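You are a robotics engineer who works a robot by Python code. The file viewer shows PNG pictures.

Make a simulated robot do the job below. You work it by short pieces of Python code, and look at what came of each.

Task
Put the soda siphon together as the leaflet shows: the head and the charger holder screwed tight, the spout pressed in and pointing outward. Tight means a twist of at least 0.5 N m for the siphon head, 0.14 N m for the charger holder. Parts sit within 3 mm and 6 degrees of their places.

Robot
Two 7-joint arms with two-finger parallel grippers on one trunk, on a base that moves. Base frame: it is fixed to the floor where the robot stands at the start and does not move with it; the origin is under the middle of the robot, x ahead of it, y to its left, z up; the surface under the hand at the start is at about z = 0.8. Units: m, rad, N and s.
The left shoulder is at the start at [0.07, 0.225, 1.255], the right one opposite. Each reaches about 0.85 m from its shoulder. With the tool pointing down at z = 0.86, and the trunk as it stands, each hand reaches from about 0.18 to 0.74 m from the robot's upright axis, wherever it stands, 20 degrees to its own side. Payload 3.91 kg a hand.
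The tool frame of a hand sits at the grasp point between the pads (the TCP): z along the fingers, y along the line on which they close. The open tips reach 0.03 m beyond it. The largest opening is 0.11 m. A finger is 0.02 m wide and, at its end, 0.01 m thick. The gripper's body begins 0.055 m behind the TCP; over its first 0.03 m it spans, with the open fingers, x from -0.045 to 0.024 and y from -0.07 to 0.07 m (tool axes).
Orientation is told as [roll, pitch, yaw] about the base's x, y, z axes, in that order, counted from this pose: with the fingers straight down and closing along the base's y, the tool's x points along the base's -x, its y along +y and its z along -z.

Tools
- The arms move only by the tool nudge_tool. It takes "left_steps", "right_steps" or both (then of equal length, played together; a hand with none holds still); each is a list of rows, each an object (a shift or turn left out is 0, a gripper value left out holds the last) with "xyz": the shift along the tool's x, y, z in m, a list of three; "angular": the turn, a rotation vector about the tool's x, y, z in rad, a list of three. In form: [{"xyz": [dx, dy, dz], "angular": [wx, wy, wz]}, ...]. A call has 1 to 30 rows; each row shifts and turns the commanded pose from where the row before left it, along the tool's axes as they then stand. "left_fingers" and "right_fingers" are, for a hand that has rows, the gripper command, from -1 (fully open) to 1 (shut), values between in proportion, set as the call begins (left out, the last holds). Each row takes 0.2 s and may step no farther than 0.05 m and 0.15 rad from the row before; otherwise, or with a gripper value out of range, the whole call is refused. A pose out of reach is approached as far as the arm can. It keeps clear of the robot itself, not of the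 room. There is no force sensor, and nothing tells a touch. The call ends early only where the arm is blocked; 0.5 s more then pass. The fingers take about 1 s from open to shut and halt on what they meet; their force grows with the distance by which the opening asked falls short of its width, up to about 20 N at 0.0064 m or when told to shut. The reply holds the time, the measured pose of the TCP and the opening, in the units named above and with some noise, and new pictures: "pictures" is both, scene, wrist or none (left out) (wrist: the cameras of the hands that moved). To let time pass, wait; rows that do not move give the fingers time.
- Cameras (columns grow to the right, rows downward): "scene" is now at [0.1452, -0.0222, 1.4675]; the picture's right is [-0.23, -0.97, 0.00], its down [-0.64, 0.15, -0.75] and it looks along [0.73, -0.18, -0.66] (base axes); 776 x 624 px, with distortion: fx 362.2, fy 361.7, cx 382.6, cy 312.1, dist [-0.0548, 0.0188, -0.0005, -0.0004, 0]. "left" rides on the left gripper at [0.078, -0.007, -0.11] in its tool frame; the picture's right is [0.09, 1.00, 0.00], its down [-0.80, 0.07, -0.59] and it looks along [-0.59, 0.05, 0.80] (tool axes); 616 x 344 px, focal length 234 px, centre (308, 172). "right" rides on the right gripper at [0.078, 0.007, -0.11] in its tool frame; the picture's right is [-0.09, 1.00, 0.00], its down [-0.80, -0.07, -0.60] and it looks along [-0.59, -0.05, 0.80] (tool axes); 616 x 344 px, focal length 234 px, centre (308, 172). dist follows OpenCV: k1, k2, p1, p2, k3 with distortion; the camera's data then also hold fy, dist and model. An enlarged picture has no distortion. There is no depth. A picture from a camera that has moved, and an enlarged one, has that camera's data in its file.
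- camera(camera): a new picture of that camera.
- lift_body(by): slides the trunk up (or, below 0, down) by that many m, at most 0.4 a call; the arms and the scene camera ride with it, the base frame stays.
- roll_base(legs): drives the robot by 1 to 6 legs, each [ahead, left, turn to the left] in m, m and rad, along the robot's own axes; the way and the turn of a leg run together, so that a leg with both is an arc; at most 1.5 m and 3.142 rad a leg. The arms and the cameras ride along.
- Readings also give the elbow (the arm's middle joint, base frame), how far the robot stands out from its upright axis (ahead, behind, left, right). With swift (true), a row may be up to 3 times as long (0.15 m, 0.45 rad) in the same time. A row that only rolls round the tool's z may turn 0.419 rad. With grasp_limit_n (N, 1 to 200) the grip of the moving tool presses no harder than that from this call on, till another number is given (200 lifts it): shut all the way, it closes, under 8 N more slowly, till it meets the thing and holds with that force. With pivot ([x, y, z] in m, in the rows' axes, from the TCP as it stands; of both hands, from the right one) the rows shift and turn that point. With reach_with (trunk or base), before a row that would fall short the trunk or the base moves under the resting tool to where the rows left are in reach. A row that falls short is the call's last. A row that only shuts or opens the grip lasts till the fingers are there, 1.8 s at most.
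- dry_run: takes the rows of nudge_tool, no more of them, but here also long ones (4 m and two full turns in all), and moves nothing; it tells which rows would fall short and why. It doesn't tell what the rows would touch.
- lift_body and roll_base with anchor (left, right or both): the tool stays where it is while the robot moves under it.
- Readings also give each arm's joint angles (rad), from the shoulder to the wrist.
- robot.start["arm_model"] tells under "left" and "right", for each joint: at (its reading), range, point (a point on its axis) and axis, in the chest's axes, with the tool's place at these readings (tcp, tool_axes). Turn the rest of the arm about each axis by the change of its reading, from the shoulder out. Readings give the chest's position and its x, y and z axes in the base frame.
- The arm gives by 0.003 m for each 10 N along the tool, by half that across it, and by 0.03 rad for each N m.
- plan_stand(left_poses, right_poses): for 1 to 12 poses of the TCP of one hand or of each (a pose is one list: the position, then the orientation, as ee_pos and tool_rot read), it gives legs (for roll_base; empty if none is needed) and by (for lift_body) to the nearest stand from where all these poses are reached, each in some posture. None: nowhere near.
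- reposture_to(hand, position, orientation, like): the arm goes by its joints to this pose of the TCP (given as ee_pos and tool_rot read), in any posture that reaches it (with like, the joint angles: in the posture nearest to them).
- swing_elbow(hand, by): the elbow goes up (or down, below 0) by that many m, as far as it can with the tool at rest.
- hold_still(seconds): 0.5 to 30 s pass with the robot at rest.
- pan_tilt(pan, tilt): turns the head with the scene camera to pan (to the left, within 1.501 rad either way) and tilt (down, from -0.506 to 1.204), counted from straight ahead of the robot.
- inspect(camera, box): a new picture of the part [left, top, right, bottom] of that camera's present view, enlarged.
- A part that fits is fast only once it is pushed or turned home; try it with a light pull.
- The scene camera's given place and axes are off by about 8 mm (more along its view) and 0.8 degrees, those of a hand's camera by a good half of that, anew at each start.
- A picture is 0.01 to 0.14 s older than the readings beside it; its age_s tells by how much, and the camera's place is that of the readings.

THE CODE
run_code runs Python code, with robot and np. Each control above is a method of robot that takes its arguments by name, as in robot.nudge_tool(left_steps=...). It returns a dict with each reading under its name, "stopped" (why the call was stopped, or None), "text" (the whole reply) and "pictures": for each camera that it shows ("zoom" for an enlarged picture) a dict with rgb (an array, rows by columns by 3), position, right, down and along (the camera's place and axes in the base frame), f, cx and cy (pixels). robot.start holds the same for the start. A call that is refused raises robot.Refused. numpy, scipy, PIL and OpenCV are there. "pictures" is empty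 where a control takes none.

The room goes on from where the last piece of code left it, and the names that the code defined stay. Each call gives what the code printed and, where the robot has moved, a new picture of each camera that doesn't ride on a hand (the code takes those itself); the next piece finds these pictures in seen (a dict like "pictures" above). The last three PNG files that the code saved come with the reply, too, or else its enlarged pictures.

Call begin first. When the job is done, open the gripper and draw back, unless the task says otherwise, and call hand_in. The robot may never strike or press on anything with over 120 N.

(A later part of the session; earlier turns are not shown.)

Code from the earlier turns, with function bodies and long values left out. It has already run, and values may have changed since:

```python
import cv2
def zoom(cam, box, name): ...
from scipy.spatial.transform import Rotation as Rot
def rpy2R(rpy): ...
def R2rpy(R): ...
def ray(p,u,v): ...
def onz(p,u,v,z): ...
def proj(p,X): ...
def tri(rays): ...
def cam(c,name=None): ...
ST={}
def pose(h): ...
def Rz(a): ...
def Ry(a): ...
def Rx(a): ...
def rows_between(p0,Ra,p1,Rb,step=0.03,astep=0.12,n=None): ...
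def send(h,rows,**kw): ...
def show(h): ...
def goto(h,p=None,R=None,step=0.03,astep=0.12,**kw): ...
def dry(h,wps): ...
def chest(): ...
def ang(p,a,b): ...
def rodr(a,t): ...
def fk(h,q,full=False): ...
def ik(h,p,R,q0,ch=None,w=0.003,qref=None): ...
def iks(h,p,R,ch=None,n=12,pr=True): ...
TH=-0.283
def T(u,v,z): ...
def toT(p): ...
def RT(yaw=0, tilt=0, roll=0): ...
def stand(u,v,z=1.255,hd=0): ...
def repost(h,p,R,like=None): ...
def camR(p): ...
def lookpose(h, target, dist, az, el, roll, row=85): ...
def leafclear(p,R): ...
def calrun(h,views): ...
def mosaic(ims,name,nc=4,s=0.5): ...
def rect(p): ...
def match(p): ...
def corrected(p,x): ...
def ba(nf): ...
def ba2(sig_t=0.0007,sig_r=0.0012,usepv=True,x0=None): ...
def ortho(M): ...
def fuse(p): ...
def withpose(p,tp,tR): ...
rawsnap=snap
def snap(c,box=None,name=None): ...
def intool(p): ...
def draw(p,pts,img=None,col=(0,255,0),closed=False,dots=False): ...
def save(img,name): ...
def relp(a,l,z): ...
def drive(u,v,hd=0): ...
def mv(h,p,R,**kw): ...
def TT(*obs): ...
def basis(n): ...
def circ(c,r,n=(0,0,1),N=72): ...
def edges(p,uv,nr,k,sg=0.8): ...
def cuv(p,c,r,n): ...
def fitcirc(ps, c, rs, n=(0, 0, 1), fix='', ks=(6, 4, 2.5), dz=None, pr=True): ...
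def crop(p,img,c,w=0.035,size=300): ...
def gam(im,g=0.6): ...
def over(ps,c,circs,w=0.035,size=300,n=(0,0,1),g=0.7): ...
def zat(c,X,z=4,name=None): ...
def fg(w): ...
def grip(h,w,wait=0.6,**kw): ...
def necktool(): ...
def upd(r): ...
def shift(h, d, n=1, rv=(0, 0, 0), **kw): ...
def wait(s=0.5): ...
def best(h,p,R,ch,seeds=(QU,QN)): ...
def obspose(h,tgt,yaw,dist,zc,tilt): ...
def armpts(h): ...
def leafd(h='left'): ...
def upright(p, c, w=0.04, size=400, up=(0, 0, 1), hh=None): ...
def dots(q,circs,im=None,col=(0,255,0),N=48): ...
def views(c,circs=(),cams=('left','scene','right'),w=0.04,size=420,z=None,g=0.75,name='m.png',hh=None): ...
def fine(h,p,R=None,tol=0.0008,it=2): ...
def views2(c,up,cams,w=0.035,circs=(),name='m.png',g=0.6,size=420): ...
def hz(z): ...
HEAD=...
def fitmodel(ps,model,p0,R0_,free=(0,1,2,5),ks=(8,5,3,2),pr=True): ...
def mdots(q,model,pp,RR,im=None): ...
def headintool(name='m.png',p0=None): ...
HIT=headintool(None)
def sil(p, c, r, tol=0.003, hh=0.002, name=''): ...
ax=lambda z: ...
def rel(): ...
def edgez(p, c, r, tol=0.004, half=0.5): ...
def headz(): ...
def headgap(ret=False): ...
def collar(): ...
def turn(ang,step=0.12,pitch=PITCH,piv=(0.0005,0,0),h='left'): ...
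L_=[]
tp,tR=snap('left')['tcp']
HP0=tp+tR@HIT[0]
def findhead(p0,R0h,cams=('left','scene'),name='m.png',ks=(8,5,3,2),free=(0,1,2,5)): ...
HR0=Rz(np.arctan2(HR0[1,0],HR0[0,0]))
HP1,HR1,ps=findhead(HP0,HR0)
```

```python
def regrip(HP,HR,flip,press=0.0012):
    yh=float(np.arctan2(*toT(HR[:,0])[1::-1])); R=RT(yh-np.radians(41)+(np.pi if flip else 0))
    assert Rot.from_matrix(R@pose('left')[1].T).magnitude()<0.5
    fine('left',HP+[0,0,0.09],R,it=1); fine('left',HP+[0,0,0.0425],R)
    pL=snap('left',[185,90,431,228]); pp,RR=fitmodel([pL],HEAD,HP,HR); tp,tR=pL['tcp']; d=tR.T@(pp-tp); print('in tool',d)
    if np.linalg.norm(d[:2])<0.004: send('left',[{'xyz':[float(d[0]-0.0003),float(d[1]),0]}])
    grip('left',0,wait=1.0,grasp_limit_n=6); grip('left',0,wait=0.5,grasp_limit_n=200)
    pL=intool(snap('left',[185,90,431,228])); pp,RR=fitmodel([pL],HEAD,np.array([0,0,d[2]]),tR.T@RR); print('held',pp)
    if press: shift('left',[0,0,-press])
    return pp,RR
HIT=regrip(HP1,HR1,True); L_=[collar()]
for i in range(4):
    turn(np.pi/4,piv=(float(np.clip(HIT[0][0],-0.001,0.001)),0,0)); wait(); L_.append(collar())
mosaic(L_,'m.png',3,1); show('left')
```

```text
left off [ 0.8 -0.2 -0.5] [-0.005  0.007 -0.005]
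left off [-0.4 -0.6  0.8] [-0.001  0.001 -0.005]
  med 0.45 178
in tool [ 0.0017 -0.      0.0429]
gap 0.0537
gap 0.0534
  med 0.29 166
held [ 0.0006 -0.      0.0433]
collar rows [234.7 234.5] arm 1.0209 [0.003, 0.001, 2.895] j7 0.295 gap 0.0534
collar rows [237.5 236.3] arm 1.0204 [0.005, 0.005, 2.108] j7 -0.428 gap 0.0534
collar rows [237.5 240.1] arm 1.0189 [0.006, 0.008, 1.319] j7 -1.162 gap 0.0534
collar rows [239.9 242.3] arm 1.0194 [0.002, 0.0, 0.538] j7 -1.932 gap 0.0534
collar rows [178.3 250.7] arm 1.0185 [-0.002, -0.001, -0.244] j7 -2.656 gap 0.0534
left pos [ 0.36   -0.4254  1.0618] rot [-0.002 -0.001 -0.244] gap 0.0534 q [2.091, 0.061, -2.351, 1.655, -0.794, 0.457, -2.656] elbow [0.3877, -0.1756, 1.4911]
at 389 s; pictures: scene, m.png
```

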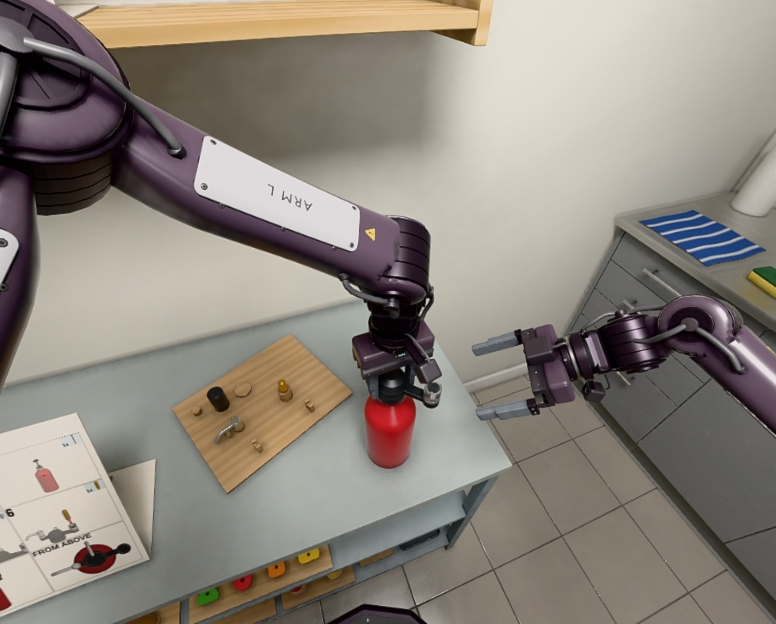

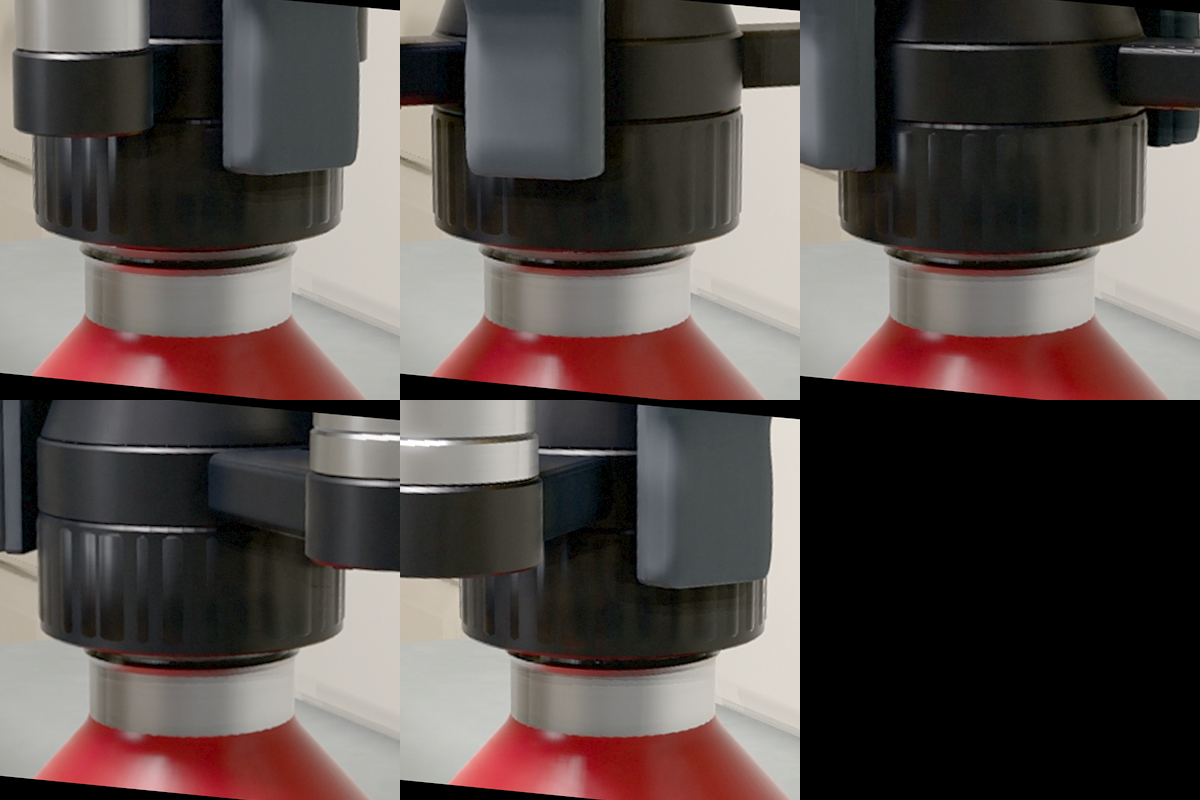

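```python
def bottle(name='m.png',c0=None):
    c0=BC if c0 is None else c0
    pS=zat('scene',c0+[0,0,0.9],3.5); pR=zat('right',c0+[0,0,0.95],2)
    res=[]
    for z in[0.83,0.88,0.93]:
        o1,r1=sil(pS,c0+[0,0,z],0.0475,tol=0.008,name=str(z)); 
        if z>0.9: o2,r2=sil(pR,c0+[0,0,z],0.0475,tol=0.008,name=str(z)); X=np.linalg.solve(np.array([r1[:2],r2[:2]]),[o1,o2]); res=c0+np.r_[X,0]
    print('centre',toT(res))
    ims=[]
    for p in[pS,pR]:
        q=upright(p,c0+[0,0,0.93],0.15,500); ims.append(dots(q,[(res+[0,0,0.8],0.045),(res+[0,0,0.93],0.0475)]))
    if name: mosaic(ims,name,2,1)
    return res
BC=np.r_[HP1[:2],0]
BC=bottle(); print(toT(pose('left')[0]))
```

```text
0.83 scene: off -1.90 r 46.80 g 10,5 right-dir [-0.3929 -0.9196]
  0.88 scene: off -2.15 r 46.45 g 12,7 right-dir [-0.3929 -0.9196]
  0.93 scene: off -1.40 r 46.25 g 8,16 right-dir [-0.3929 -0.9196]
  0.93 right: off 4.58 r 46.68 g 31,18 right-dir [ 0.8969 -0.4422]
centre [ 0.4666 -0.3073  0.    ]
[ 0.4645 -0.308   1.0618]
at 389 s; pictures: m.png
```

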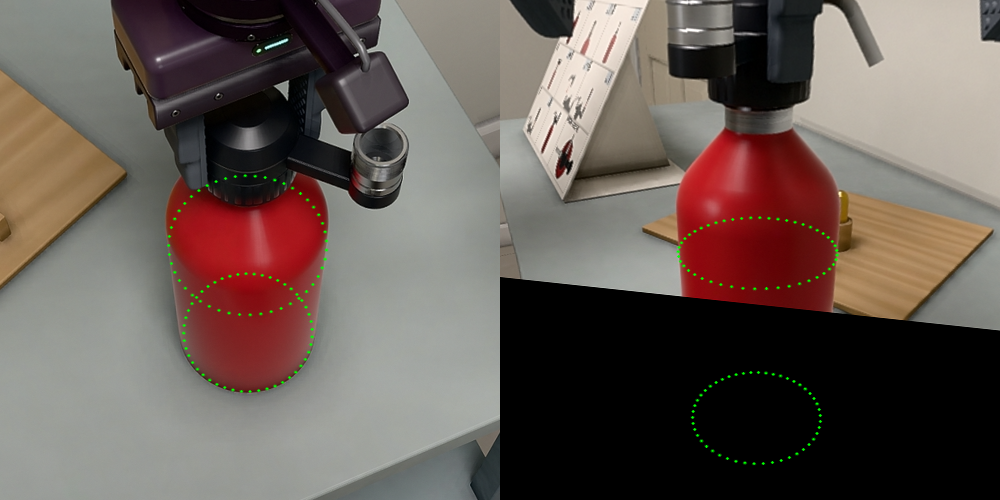

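```python
def unhand(back=np.pi,up=0.0012,lift=0.066,op=0.066):
    if up: shift('left',[0,0,up]); wait()
    tp,tR=snap('left')['tcp']; HP0=tp+tR@HIT[0]; HR0=tR@HIT[1]
    grip('left',op); shift('left',[0,0,lift],n=5)
    if back: turn(-back,step=0.3,pitch=0,piv=(0,0,0)); wait()
    return HP0,Rz(np.arctan2(HR0[1,0],HR0[0,0]))
HP0,HR0=unhand()
HP1,HR1,ps=findhead(HP0,HR0,name='a1.png')
BC=bottle(None)
RHOLD=RT(0.8,1.35); dh=Rz(TH+0.8)@[1,0,0]
PH=BC+[0,0,0.93]-RHOLD@[0,0,0.008]
mv('right',PH-0.17*dh+[0,0,0.1],RT(0.9,1.2)); mv('right',PH-0.13*dh,RHOLD); show('right')
fine('right',PH-0.09*dh,RHOLD)
p=snap('right',None); tp,tR=p['tcp']; save(dots(p,[(BC+[0,0,z],0.0467) for z in(0.9,0.93,0.955)]),'a2.png')
sil(p,BC+[0,0,0.93],0.0467,tol=0.006);
```

```text
gap 0.0664
  med 0.46 600
head [ 0.4662 -0.3068  1.019 ] charger arm dir -2.39
  0.83 scene: off -0.35 r 47.45 g 14,5 right-dir [-0.3877 -0.9218]
  0.88 scene: off -0.83 r 47.23 g 10,8 right-dir [-0.3877 -0.9218]
  0.93 scene: off 1.03 r 45.83 g 10,15 right-dir [-0.3877 -0.9218]
  0.93 right: off -0.13 r 46.88 g 31,13 right-dir [ 0.8905 -0.4549]
centre [ 0.466  -0.3082  0.    ]
right pos [ 0.2394 -0.4948  0.9321] rot [-0.001 -1.355  0.52 ] gap 0.1095 q [0.106, 0.806, -0.658, 1.557, -0.581, 0.531, 0.339] elbow [-0.2254, -0.5159, 1.1403]
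right off [-0.3  1.  -0.1] [-0.006  0.001 -0.001]
   right: off -0.30 r 46.20 g 11,20 right-dir [ 0.698  -0.7161]
at 402 s; pictures: scene, a1.png, a2.png
```

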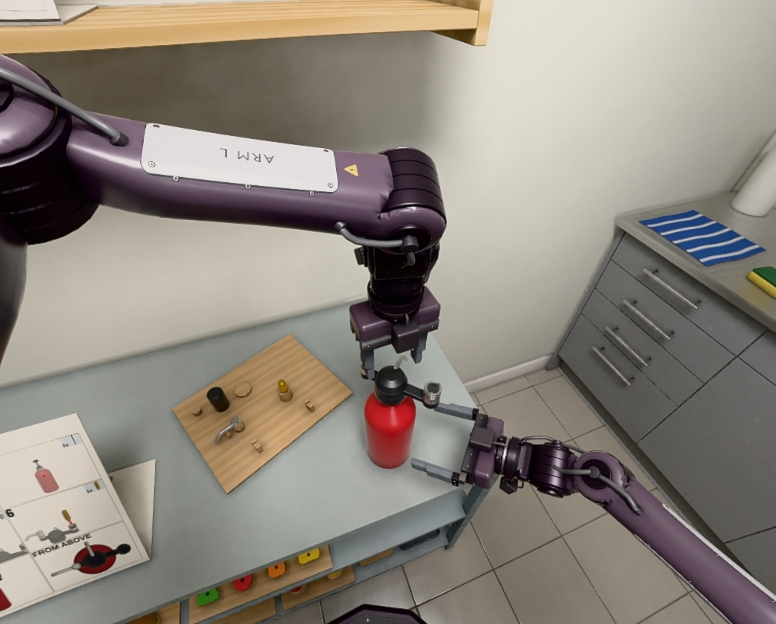

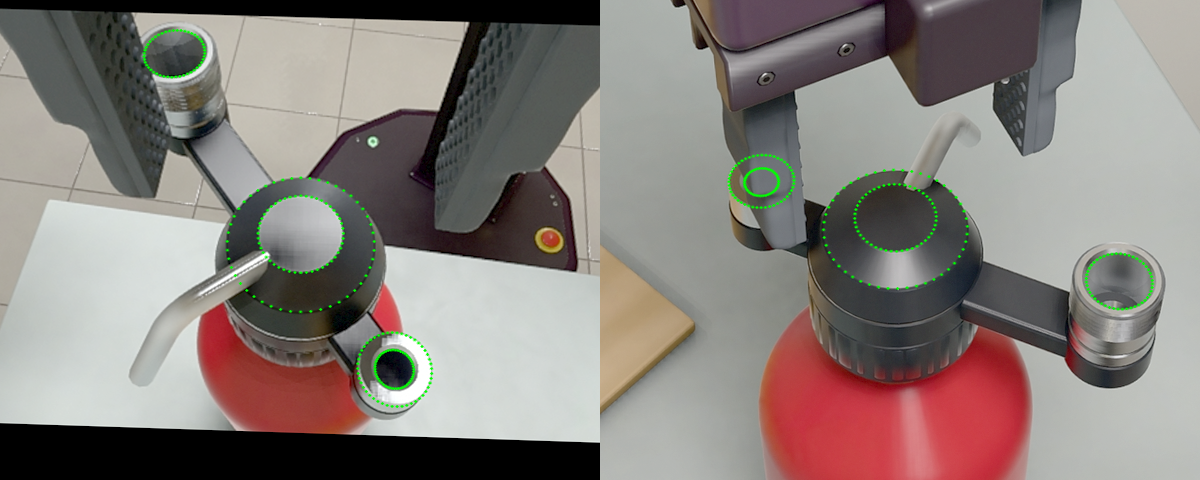

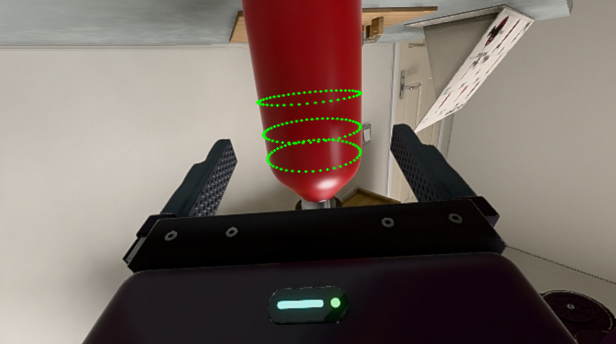

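```python
BC=np.r_[(BC[:2]+HP1[:2])/2,0]; PH=BC+[0,0,0.93]-RHOLD@[0,0,0.008]
shift('right',0.08*dh,n=8); fine('right',PH,RHOLD)
p=snap('right',[103,0,513,229]); tp,tR=p['tcp']; o,rt=sil(p,BC+[0,0,0.885],0.047,tol=0.005,hh=0.005)
dy=(BC+o*rt-tp*[1,1,0])@tR[:,1]; print('dy',dy)
if abs(dy)>0.0004: send('right',[{'xyz':[0,float(dy),0]}]); wait()
grip('right',0,wait=1.5,grasp_limit_n=5); grip('right',0,wait=0.6,grasp_limit_n=200); show('right')
snap('right',None,'a2.png'); HP1,HR1,ps=findhead(HP1,HR1,name='a1.png')
```

```text
right off [1.  0.3 0. ] [ 0.007  0.006 -0.001]
   right: off -0.03 r 46.73 g 35,41 right-dir [ 0.6878 -0.7259]
dy 0.000551301562391345
gap 0.0953
gap 0.0952
right pos [ 0.3547 -0.4288  0.9304] rot [ 0.037 -1.354  0.479] gap 0.0952 q [0.284, 0.501, -0.782, 1.415, -0.567, 0.323, 0.323] elbow [-0.1371, -0.4916, 1.0977]
  med 0.45 599
head [ 0.4661 -0.3069  1.019 ] charger arm dir -2.391
at 412 s; pictures: scene, a2.png, a1.png
```

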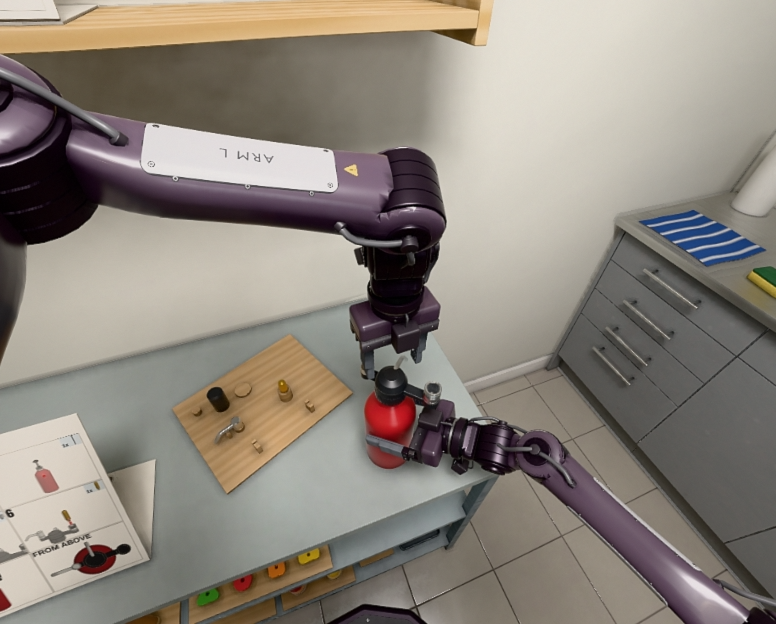

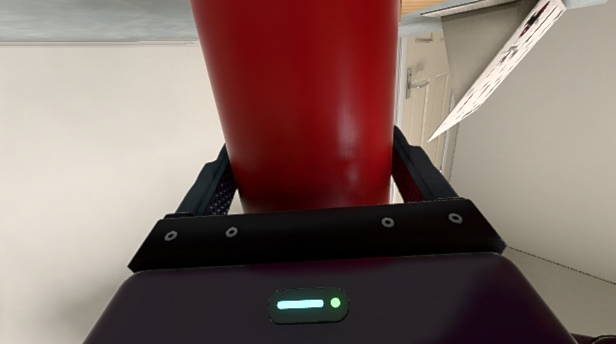

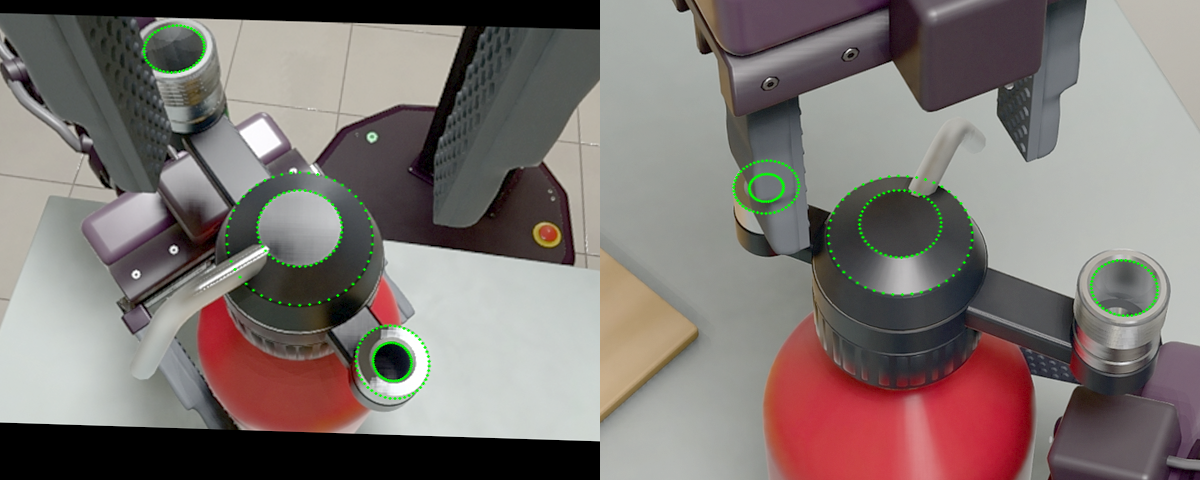

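```python
HIT=regrip(HP1,HR1,False,press=0.0005); wait()
def yawof(R): return float(np.arctan2(R[1,1],R[0,1]))
def wrap(a): return (a+np.pi)%(2*np.pi)-np.pi
RBOX=[400,0,554,86]
def rshot():
    p=rawsnap('right',RBOX); return p
def rdef(p0):
    p=rshot(); g0=cv2.cvtColor(p0['rgb'],cv2.COLOR_RGB2GRAY); g=cv2.cvtColor(p['rgb'],cv2.COLOR_RGB2GRAY)
    x0,y0,x1,y1=RTM
    c=cv2.matchTemplate(g,g0[y0:y1,x0:x1],cv2.TM_CCOEFF_NORMED); y,x=np.unravel_index(c.argmax(),c.shape)
    sx=(c[y,x-1]-c[y,x+1])/2/(c[y,x-1]-2*c[y,x]+c[y,x+1]) if 0<x<c.shape[1]-1 else 0
    m=np.array([(x0+x1)/2,(y0+y1)/2]); d0=ray(p0,*m)[1]; d1=ray(p0,*(m+[x+sx-x0,y-y0]))[1]
    return wrap(np.arctan2(d0[1],d0[0])-np.arctan2(d1[1],d1[0]))
P0R=rshot(); save(P0R['rgb'],'a1.png')
```

```text
left off [ 0.1  1.5 -0.5] [-0.005 -0.001  0.002]
left off [-0.2 -1.   0.9] [ 0.003 -0.003 -0.003]
  med 0.29 247
in tool [ 0.     -0.      0.0442]
gap 0.0537
gap 0.0537
  med 0.35 240
held [0.     0.0002 0.0448]
at 421 s; pictures: scene, a1.png
```

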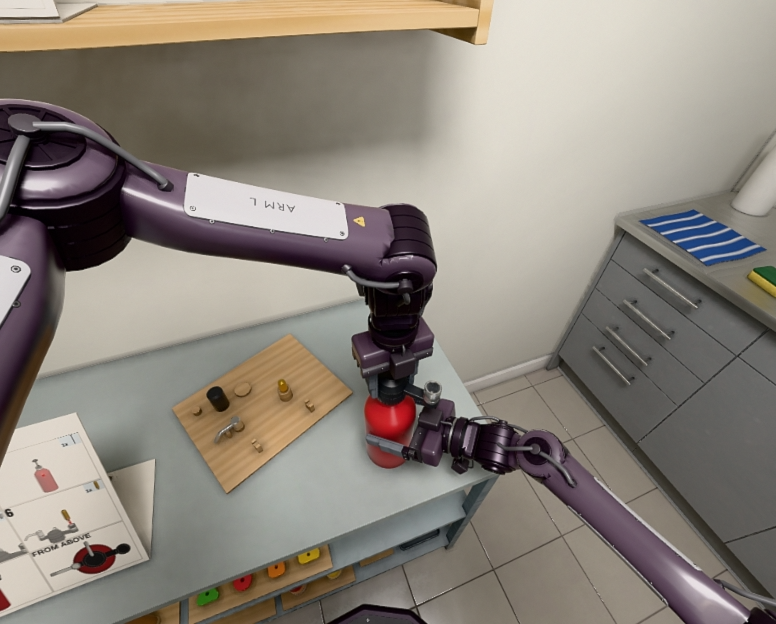

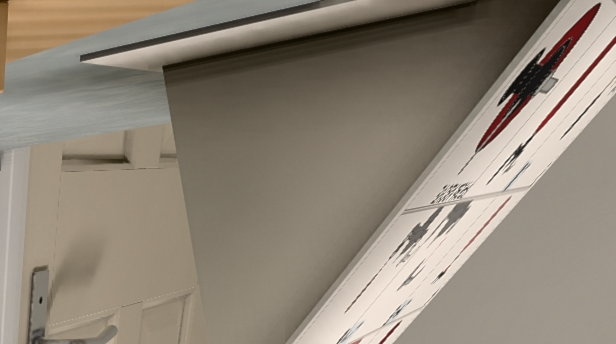

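```python
RTM=(45,135,160,200)
Y0=yawof(snap('left')['tcp'][1]); YR0=yawof(snap('right')['tcp'][1]); CUM=0; LOG=[]
HY0=np.arctan2(HIT[1][1,0],HIT[1][0,0])
def meas(model=None):
    global HIT
    pL=snap('left',[185,90,431,228]); tp,tR=pL['tcp']
    lag=wrap(yawof(tR)-(Y0-CUM)); rd=rdef(P0R); rr=wrap(yawof(snap('right')['tcp'][1])-YR0)
    HIT=fitmodel([intool(pL)],HEAD[:4],*HIT,ks=(10,5,3,2),pr=False); slip=wrap(np.arctan2(HIT[1][1,0],HIT[1][0,0])-HY0)
    print(f'cum {CUM:.3f} left lag {lag:.4f} right img {-rd:.4f} right read {-rr:.4f} head-in-hand {slip:.4f} z {tp[2]:.4f} gap',ST['left_finger_gap'],ST['right_finger_gap'],np.round(HIT[0]*1000,1))
    LOG.append((CUM,lag,-rd,slip)); return lag,-rd,slip
meas()
for i in range(10):
    turn(0.06,step=0.03,piv=(0,0,0)); CUM+=0.06; wait()
    lag,rd,slip=meas()
    if max(lag,rd)>0.011 or abs(slip)>0.02: break
```

```text
cum 0.000 left lag 0.0000 right img -0.0000 right read -0.0000 head-in-hand -0.0005 z 1.0621 gap 0.0537 0.0952 [ 0.   0.2 44.8]
cum 0.060 left lag 0.0001 right img 0.0007 right read 0.0004 head-in-hand -0.0003 z 1.0626 gap 0.0537 0.0952 [ 0.   0.2 44.8]
cum 0.120 left lag -0.0029 right img 0.0010 right read 0.0006 head-in-hand -0.0015 z 1.0619 gap 0.0537 0.0952 [ 0.   0.3 44.8]
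cum 0.180 left lag -0.0005 right img 0.0015 right read 0.0018 head-in-hand -0.0003 z 1.0621 gap 0.0537 0.0952 [-0.   0.2 44.9]
cum 0.240 left lag -0.0008 right img 0.0024 right read 0.0011 head-in-hand -0.0015 z 1.0623 gap 0.0537 0.0947 [ 0.   0.2 44.9]
cum 0.300 left lag -0.0000 right img 0.0019 right read 0.0028 head-in-hand 0.0065 z 1.0623 gap 0.0537 0.0947 [-0.3 -0.1 45. ]
cum 0.360 left lag -0.0002 right img 0.0022 right read 0.0006 head-in-hand 0.0075 z 1.0622 gap 0.0537 0.0947 [-0.3 -0.1 45. ]
cum 0.420 left lag 0.0030 right img 0.0024 right read 0.0016 head-in-hand 0.0077 z 1.0621 gap 0.0537 0.0947 [-0.4 -0.  45.1]
cum 0.480 left lag 0.0016 right img 0.0027 right read 0.0018 head-in-hand 0.0060 z 1.0622 gap 0.0537 0.0947 [-0.3  0.  45. ]
cum 0.540 left lag 0.0011 right img 0.0029 right read 0.0019 head-in-hand 0.0056 z 1.0620 gap 0.0537 0.0947 [-0.3  0.1 45. ]
cum 0.600 left lag -0.0012 right img 0.0029 right read 0.0029 head-in-hand 0.0043 z 1.0619 gap 0.0537 0.0947 [-0.2  0.1 45. ]
at 433 s; pictures: scene, 922_zoom.png, 926_zoom.png, 927_zoom.png
```

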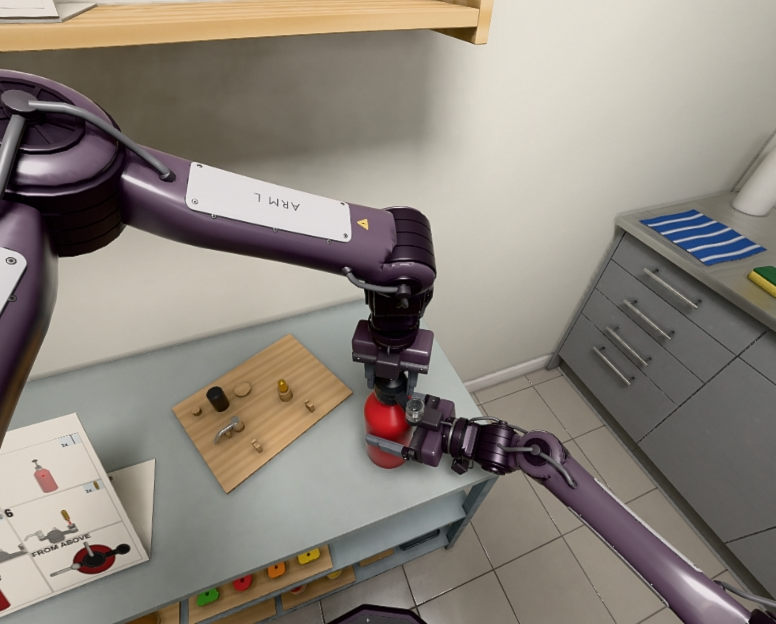

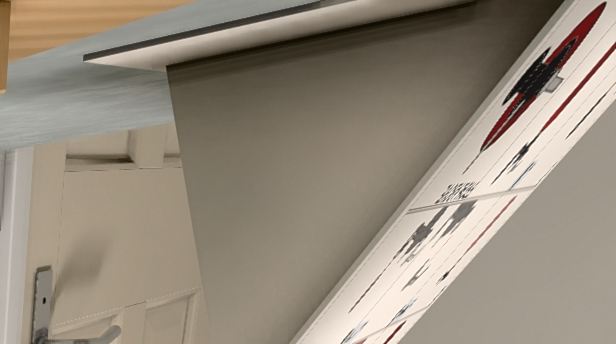

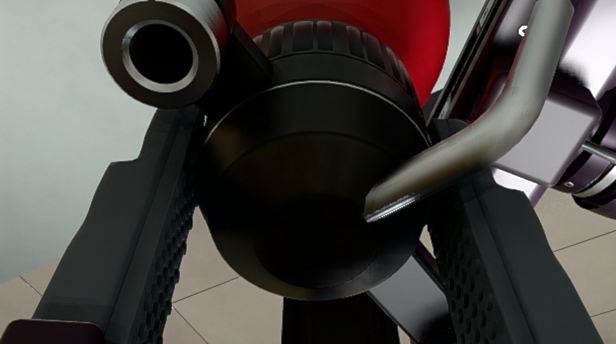

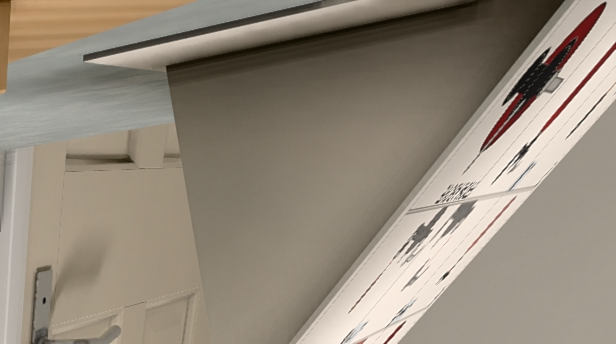

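```python
def tighten(n,st,lim=0.011,maxj=-2.8):
    global CUM
    for i in range(n):
        if ST['left_joint angles'][6]-st<maxj: print('stroke end'); break
        turn(st,step=0.035,piv=(0,0,0)); CUM+=st; wait()
        lag,rd,slip=meas()
        if max(lag,rd)>lim or abs(slip)>0.03: break
    save(snap('left')['rgb'],'a1.png')
tighten(24,0.1)
```

```text
cum 0.700 left lag 0.0015 right img 0.0032 right read 0.0035 head-in-hand 0.0052 z 1.0613 gap 0.0537 0.0947 [-0.2  0.1 45. ]
cum 0.800 left lag -0.0027 right img 0.0023 right read 0.0021 head-in-hand 0.0042 z 1.0612 gap 0.0537 0.0947 [-0.2  0.1 45. ]
cum 0.900 left lag 0.0002 right img 0.0019 right read 0.0014 head-in-hand 0.0036 z 1.0606 gap 0.0537 0.0947 [-0.2  0.1 44.9]
cum 1.000 left lag 0.0026 right img 0.0020 right read 0.0010 head-in-hand 0.0039 z 1.0608 gap 0.0537 0.0947 [-0.1  0.1 44.8]
cum 1.100 left lag 0.0006 right img 0.0020 right read 0.0015 head-in-hand 0.0030 z 1.0609 gap 0.0537 0.0947 [-0.1  0.1 44.8]
cum 1.200 left lag 0.0033 right img 0.0017 right read 0.0008 head-in-hand 0.0047 z 1.0611 gap 0.0537 0.0947 [-0.1  0.1 44.9]
cum 1.300 left lag 0.0024 right img 0.0024 right read 0.0002 head-in-hand 0.0057 z 1.0609 gap 0.0537 0.0947 [-0.1  0.  44.9]
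cum 1.400 left lag 0.0027 right img 0.0024 right read 0.0032 head-in-hand 0.0062 z 1.0605 gap 0.0537 0.0947 [-0.1  0.  45. ]
cum 1.500 left lag -0.0008 right img 0.0024 right read 0.0032 head-in-hand 0.0059 z 1.0605 gap 0.0537 0.0947 [-0.1  0.  44.9]
cum 1.600 left lag -0.0014 right img 0.0024 right read 0.0022 head-in-hand 0.0073 z 1.0610 gap 0.0537 0.0947 [-0.2 -0.  45.1]
cum 1.700 left lag 0.0013 right img 0.0016 right read 0.0019 head-in-hand 0.0045 z 1.0609 gap 0.0537 0.0947 [ 0.   0.1 44.8]
cum 1.800 left lag 0.0019 right img 0.0022 right read 0.0017 head-in-hand 0.0043 z 1.0606 gap 0.0537 0.0947 [ 0.   0.1 44.8]
cum 1.900 left lag 0.0021 right img 0.0022 right read 0.0022 head-in-hand 0.0097 z 1.0609 gap 0.0537 0.0947 [-0.3 -0.1 45.1]
cum 2.000 left lag 0.0010 right img 0.0023 right read 0.0012 head-in-hand 0.0109 z 1.0607 gap 0.0537 0.0947 [-0.3 -0.1 45.2]
cum 2.100 left lag 0.0032 right img 0.0021 right read 0.0021 head-in-hand 0.0110 z 1.0610 gap 0.0537 0.0947 [-0.4 -0.1 45.2]
cum 2.200 left lag -0.0063 right img 0.0023 right read 0.0012 head-in-hand 0.0114 z 1.0607 gap 0.0537 0.0947 [-0.4 -0.1 45.2]
cum 2.300 left lag -0.0006 right img 0.0023 right read 0.0012 head-in-hand 0.0104 z 1.0610 gap 0.0537 0.0947 [-0.3 -0.  45. ]
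cum 2.400 left lag 0.0001 right img 0.0018 right read 0.0015 head-in-hand 0.0083 z 1.0610 gap 0.0537 0.0947 [-0.1  0.  44.7]
cum 2.500 left lag -0.0010 right img 0.0017 right read 0.0004 head-in-hand 0.0082 z 1.0602 gap 0.0537 0.0947 [-0.1  0.1 44.7]
cum 2.600 left lag 0.0034 right img 0.0015 right read 0.0018 head-in-hand 0.0078 z 1.0608 gap 0.0537 0.0947 [-0.1  0.1 44.7]
cum 2.700 left lag -0.0015 right img 0.0020 right read 0.0012 head-in-hand 0.0076 z 1.0610 gap 0.0537 0.0947 [-0.   0.1 44.6]
cum 2.800 left lag 0.0009 right img 0.0015 right read 0.0011 head-in-hand 0.0073 z 1.0610 gap 0.0537 0.0947 [-0.   0.1 44.7]
cum 2.900 left lag 0.0006 right img 0.0018 right read 0.0017 head-in-hand 0.0075 z 1.0610 gap 0.0537 0.0947 [-0.   0.1 44.7]
cum 3.000 left lag 0.0024 right img 0.0013 right read 0.0009 head-in-hand 0.0070 z 1.0608 gap 0.0537 0.0947 [ 0.   0.1 44.7]
at 466 s; pictures: scene, a1.png
```

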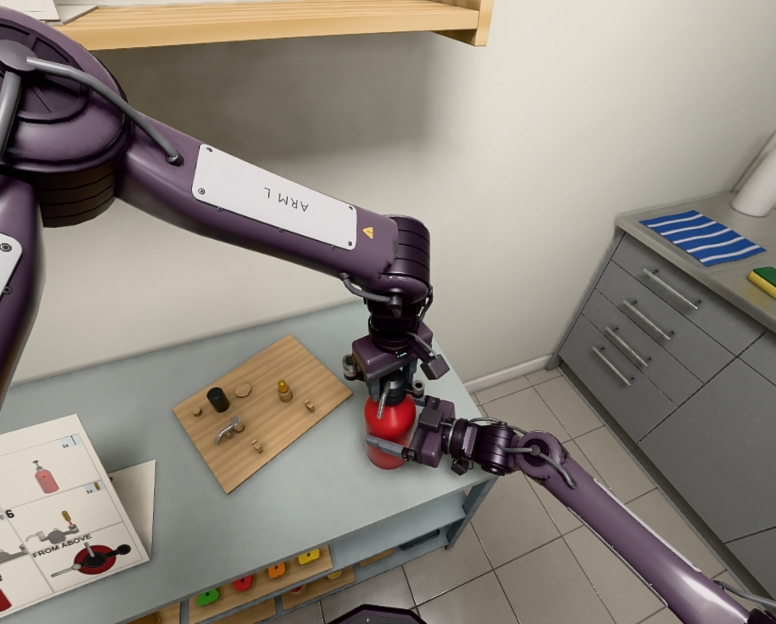

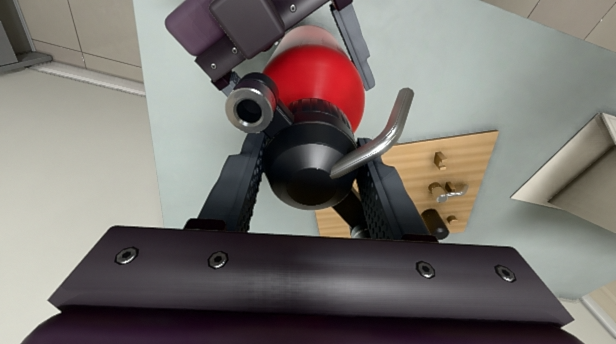

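```python
HP0,HR0=unhand(back=np.pi-0.0,up=0.0003)
HP1,HR1,ps=findhead(HP0,HR0,name='a1.png')
def neckgap(p,HP,HR):
    h1,hR1=fitmodel([p],[((0,0,0.0482),0.0215,'near'),((0,0,0.0538),0.0121,'all'),((0,0,0.034),0.0265,'near'),((0,0,0.0215),0.0265,'near')],HP,HR,free=(0,1),ks=(6,4,2),pr=False)
    q=upright(p,h1+[0,0,0.01],0.045,600); q['rgb']=gam(q['rgb'],0.6)
    return dots(q,[(h1,0.026),(h1-[0,0,0.015],0.0181)])
save(neckgap(ps[1],HP1,HR1),'a2.png')
```

```text
gap 0.0665
  med 0.42 657
head [ 0.4659 -0.3063  1.0168] charger arm dir 0.898
at 473 s; pictures: scene, a1.png, a2.png
```

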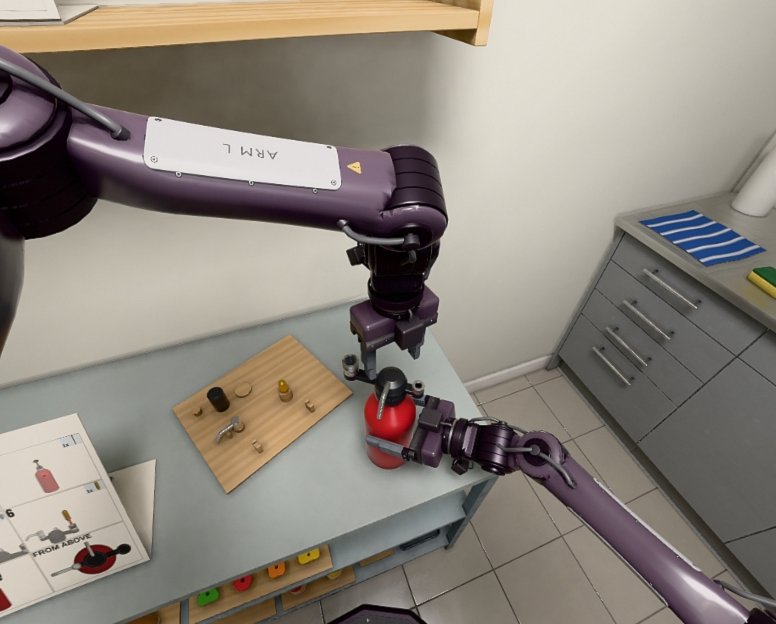

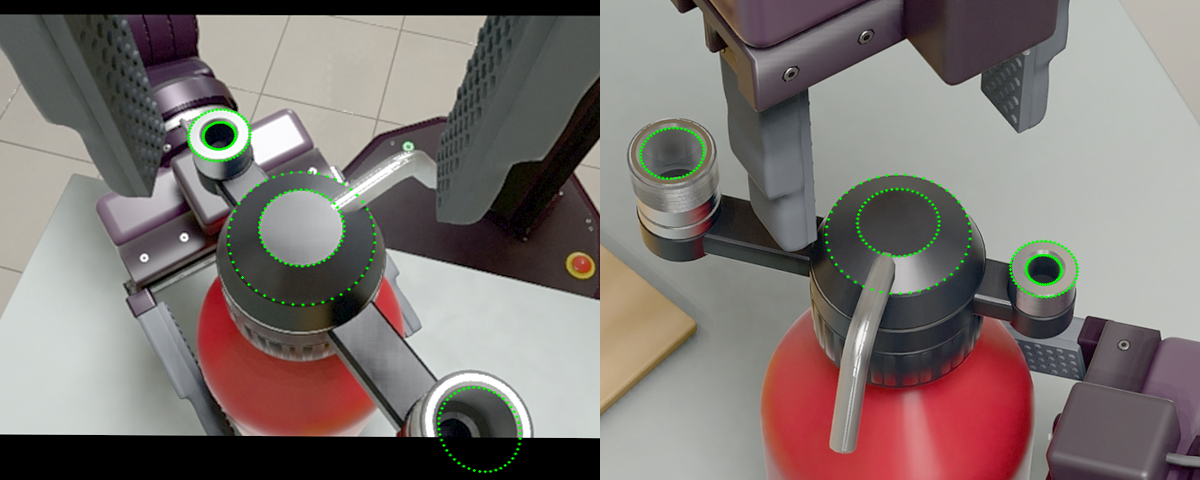

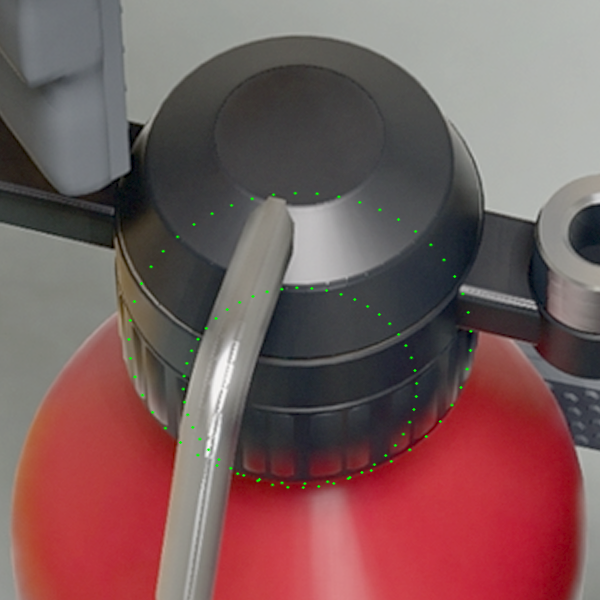

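```python
def newstroke(flip):
    global HIT,Y0,CUM,HY0,P0R,YR0
    P0R=rshot(); YR0=yawof(snap('right')['tcp'][1])
    HIT=regrip(HP1,HR1,flip,press=0.0003); wait()
    Y0=yawof(snap('left')['tcp'][1]); CUM=0; HY0=np.arctan2(HIT[1][1,0],HIT[1][0,0]); meas()
newstroke(True); tighten(32,0.1)
```

```text
left off [ 0.6 -0.2  0.8] [-0.006  0.001  0.001]
left off [ 0.6  0.6 -0. ] [-0.003  0.003 -0.   ]
  med 0.3 174
in tool [ 0.0013 -0.0006  0.0422]
gap 0.054
gap 0.0536
  med 0.46 164
held [ 0.0002 -0.0002  0.0428]
cum 0.000 left lag 0.0000 right img 0.0001 right read 0.0001 head-in-hand -0.0017 z 1.0604 gap 0.0536 0.0947 [ 0.3 -0.3 42.7]
cum 0.100 left lag 0.0038 right img 0.0008 right read 0.0010 head-in-hand -0.0005 z 1.0596 gap 0.0536 0.0947 [ 0.3 -0.2 42.7]
cum 0.200 left lag -0.0032 right img 0.0013 right read 0.0012 head-in-hand -0.0006 z 1.0590 gap 0.0536 0.0947 [ 0.2 -0.2 42.7]
cum 0.300 left lag 0.0014 right img 0.0016 right read 0.0008 head-in-hand -0.0004 z 1.0599 gap 0.0536 0.0947 [ 0.3 -0.3 42.6]
cum 0.400 left lag -0.0011 right img 0.0015 right read 0.0017 head-in-hand 0.0191 z 1.0596 gap 0.0536 0.0947 [ 0.3 -0.3 42.7]
cum 0.500 left lag 0.0017 right img 0.0016 right read 0.0018 head-in-hand 0.0163 z 1.0601 gap 0.0536 0.0947 [ 0.4 -0.3 42.4]
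cum 0.600 left lag -0.0019 right img 0.0010 right read 0.0018 head-in-hand 0.0167 z 1.0603 gap 0.0536 0.0947 [ 0.4 -0.3 42.4]
cum 0.700 left lag 0.0007 right img 0.0012 right read 0.0013 head-in-hand 0.0160 z 1.0601 gap 0.0536 0.0947 [ 0.5 -0.3 42.4]
cum 0.800 left lag -0.0051 right img 0.0010 right read 0.0016 head-in-hand 0.0166 z 1.0599 gap 0.0536 0.0947 [ 0.4 -0.3 42.5]
cum 0.900 left lag -0.0017 right img 0.0008 right read 0.0011 head-in-hand 0.0173 z 1.0597 gap 0.0536 0.0947 [ 0.4 -0.3 42.5]
cum 1.000 left lag -0.0018 right img 0.0012 right read 0.0008 head-in-hand 0.0137 z 1.0595 gap 0.0536 0.0947 [ 0.5 -0.3 42.4]
cum 1.100 left lag -0.0014 right img 0.0012 right read 0.0018 head-in-hand 0.0138 z 1.0594 gap 0.0536 0.0947 [ 0.5 -0.3 42.4]
cum 1.200 left lag 0.0005 right img 0.0015 right read 0.0019 head-in-hand -0.0011 z 1.0598 gap 0.0536 0.0947 [ 0.4 -0.2 42.4]
cum 1.300 left lag 0.0006 right img 0.0013 right read 0.0019 head-in-hand -0.0042 z 1.0603 gap 0.0536 0.0947 [ 0.4 -0.3 42.5]
cum 1.400 left lag -0.0018 right img 0.0014 right read 0.0009 head-in-hand -0.0032 z 1.0598 gap 0.0536 0.0947 [ 0.3 -0.2 42.6]
cum 1.500 left lag 0.0000 right img 0.0017 right read 0.0010 head-in-hand -0.0041 z 1.0595 gap 0.0536 0.0947 [ 0.4 -0.3 42.5]
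cum 1.600 left lag -0.0000 right img 0.0015 right read 0.0018 head-in-hand -0.0043 z 1.0596 gap 0.0536 0.0947 [ 0.3 -0.2 42.6]
cum 1.700 left lag 0.0006 right img 0.0008 right read 0.0016 head-in-hand -0.0044 z 1.0600 gap 0.0536 0.0947 [ 0.2 -0.2 42.7]
cum 1.800 left lag 0.0018 right img 0.0012 right read 0.0004 head-in-hand -0.0048 z 1.0600 gap 0.0536 0.0947 [ 0.1 -0.2 42.8]
cum 1.900 left lag -0.0007 right img 0.0009 right read 0.0018 head-in-hand -0.0077 z 1.0600 gap 0.0536 0.0947 [-0.8 -0.  43.6]
cum 2.000 left lag 0.0009 right img 0.0017 right read 0.0018 head-in-hand -0.0074 z 1.0599 gap 0.0536 0.0947 [-0.8 -0.  43.7]
cum 2.100 left lag 0.0019 right img 0.0009 right read 0.0007 head-in-hand -0.0079 z 1.0596 gap 0.0536 0.0947 [-0.9 -0.  43.7]
cum 2.200 left lag 0.0004 right img 0.0017 right read 0.0006 head-in-hand -0.0082 z 1.0595 gap 0.0536 0.0947 [-0.9 -0.  43.7]
cum 2.300 left lag -0.0039 right img 0.0015 right read -0.0007 head-in-hand -0.0102 z 1.0597 gap 0.0536 0.0947 [-1.  -0.1 43.7]
cum 2.400 left lag 0.0009 right img 0.0019 right read 0.0017 head-in-hand -0.0113 z 1.0594 gap 0.0536 0.0947 [-1.1 -0.1 43.8]
cum 2.500 left lag -0.0030 right img 0.0015 right read 0.0004 head-in-hand 0.0131 z 1.0591 gap 0.0536 0.0947 [-1.6 -0.1 44.3]
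cum 2.600 left lag -0.0009 right img 0.0019 right read 0.0006 head-in-hand 0.0123 z 1.0588 gap 0.0536 0.0947 [-1.6 -0.1 44.4]
cum 2.700 left lag -0.0018 right img 0.0021 right read 0.0002 head-in-hand -0.0130 z 1.0592 gap 0.0536 0.0947 [-1.3 -0.1 43.9]
cum 2.800 left lag -0.0027 right img 0.0018 right read -0.0010 head-in-hand -0.0126 z 1.0593 gap 0.0536 0.0947 [-1.3 -0.1 43.9]
cum 2.900 left lag -0.0062 right img 0.0019 right read -0.0004 head-in-hand -0.0120 z 1.0592 gap 0.0536 0.0947 [-1.4 -0.1 44. ]
cum 3.000 left lag -0.0006 right img 0.0022 right read 0.0013 head-in-hand -0.0128 z 1.0593 gap 0.0536 0.0947 [-1.5 -0.1 44.1]
cum 3.100 left lag -0.0003 right img 0.0022 right read -0.0012 head-in-hand -0.0130 z 1.0586 gap 0.0536 0.0947 [-1.5 -0.1 44.1]
cum 3.200 left lag 0.0009 right img 0.0023 right read 0.0009 head-in-hand -0.0133 z 1.0595 gap 0.0536 0.0947 [-1.5 -0.1 44.1]
at 527 s; pictures: scene, a1.png
```

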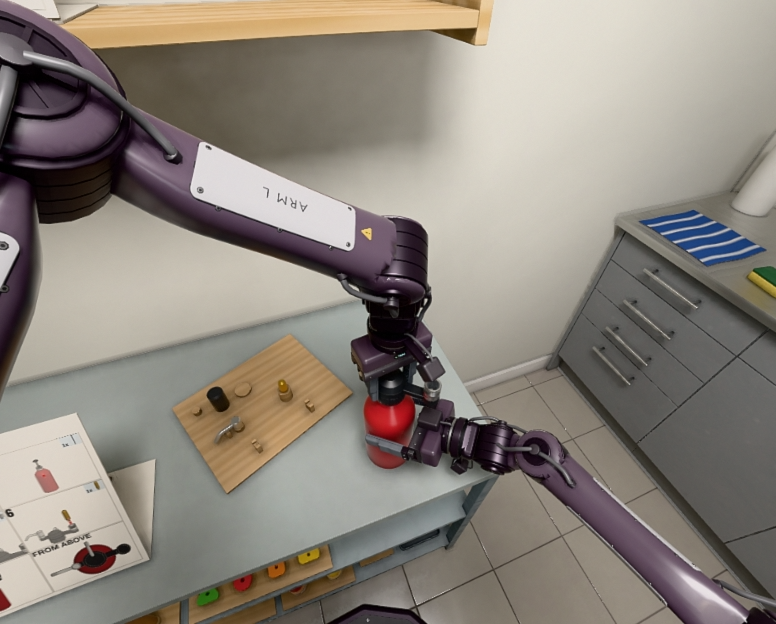

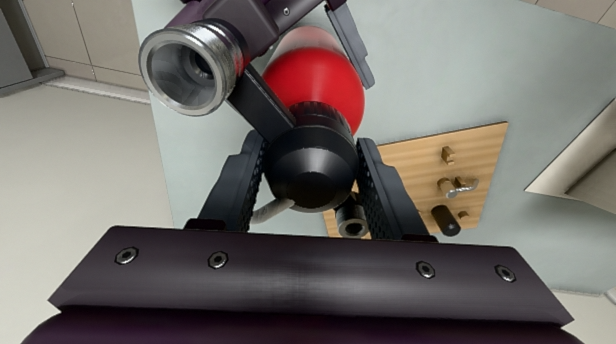

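```python
HIT=(np.array([0.0002,-0.0002,0.0428]),HIT[1])
HP0,HR0=unhand(back=np.pi,up=0.0003)
HP1,HR1,ps=findhead(HP0,HR0,name='a1.png')
```

```text
gap 0.0665
  med 0.52 594
head [ 0.466  -0.3063  1.0157] charger arm dir -2.307
at 534 s; pictures: scene, a1.png
```

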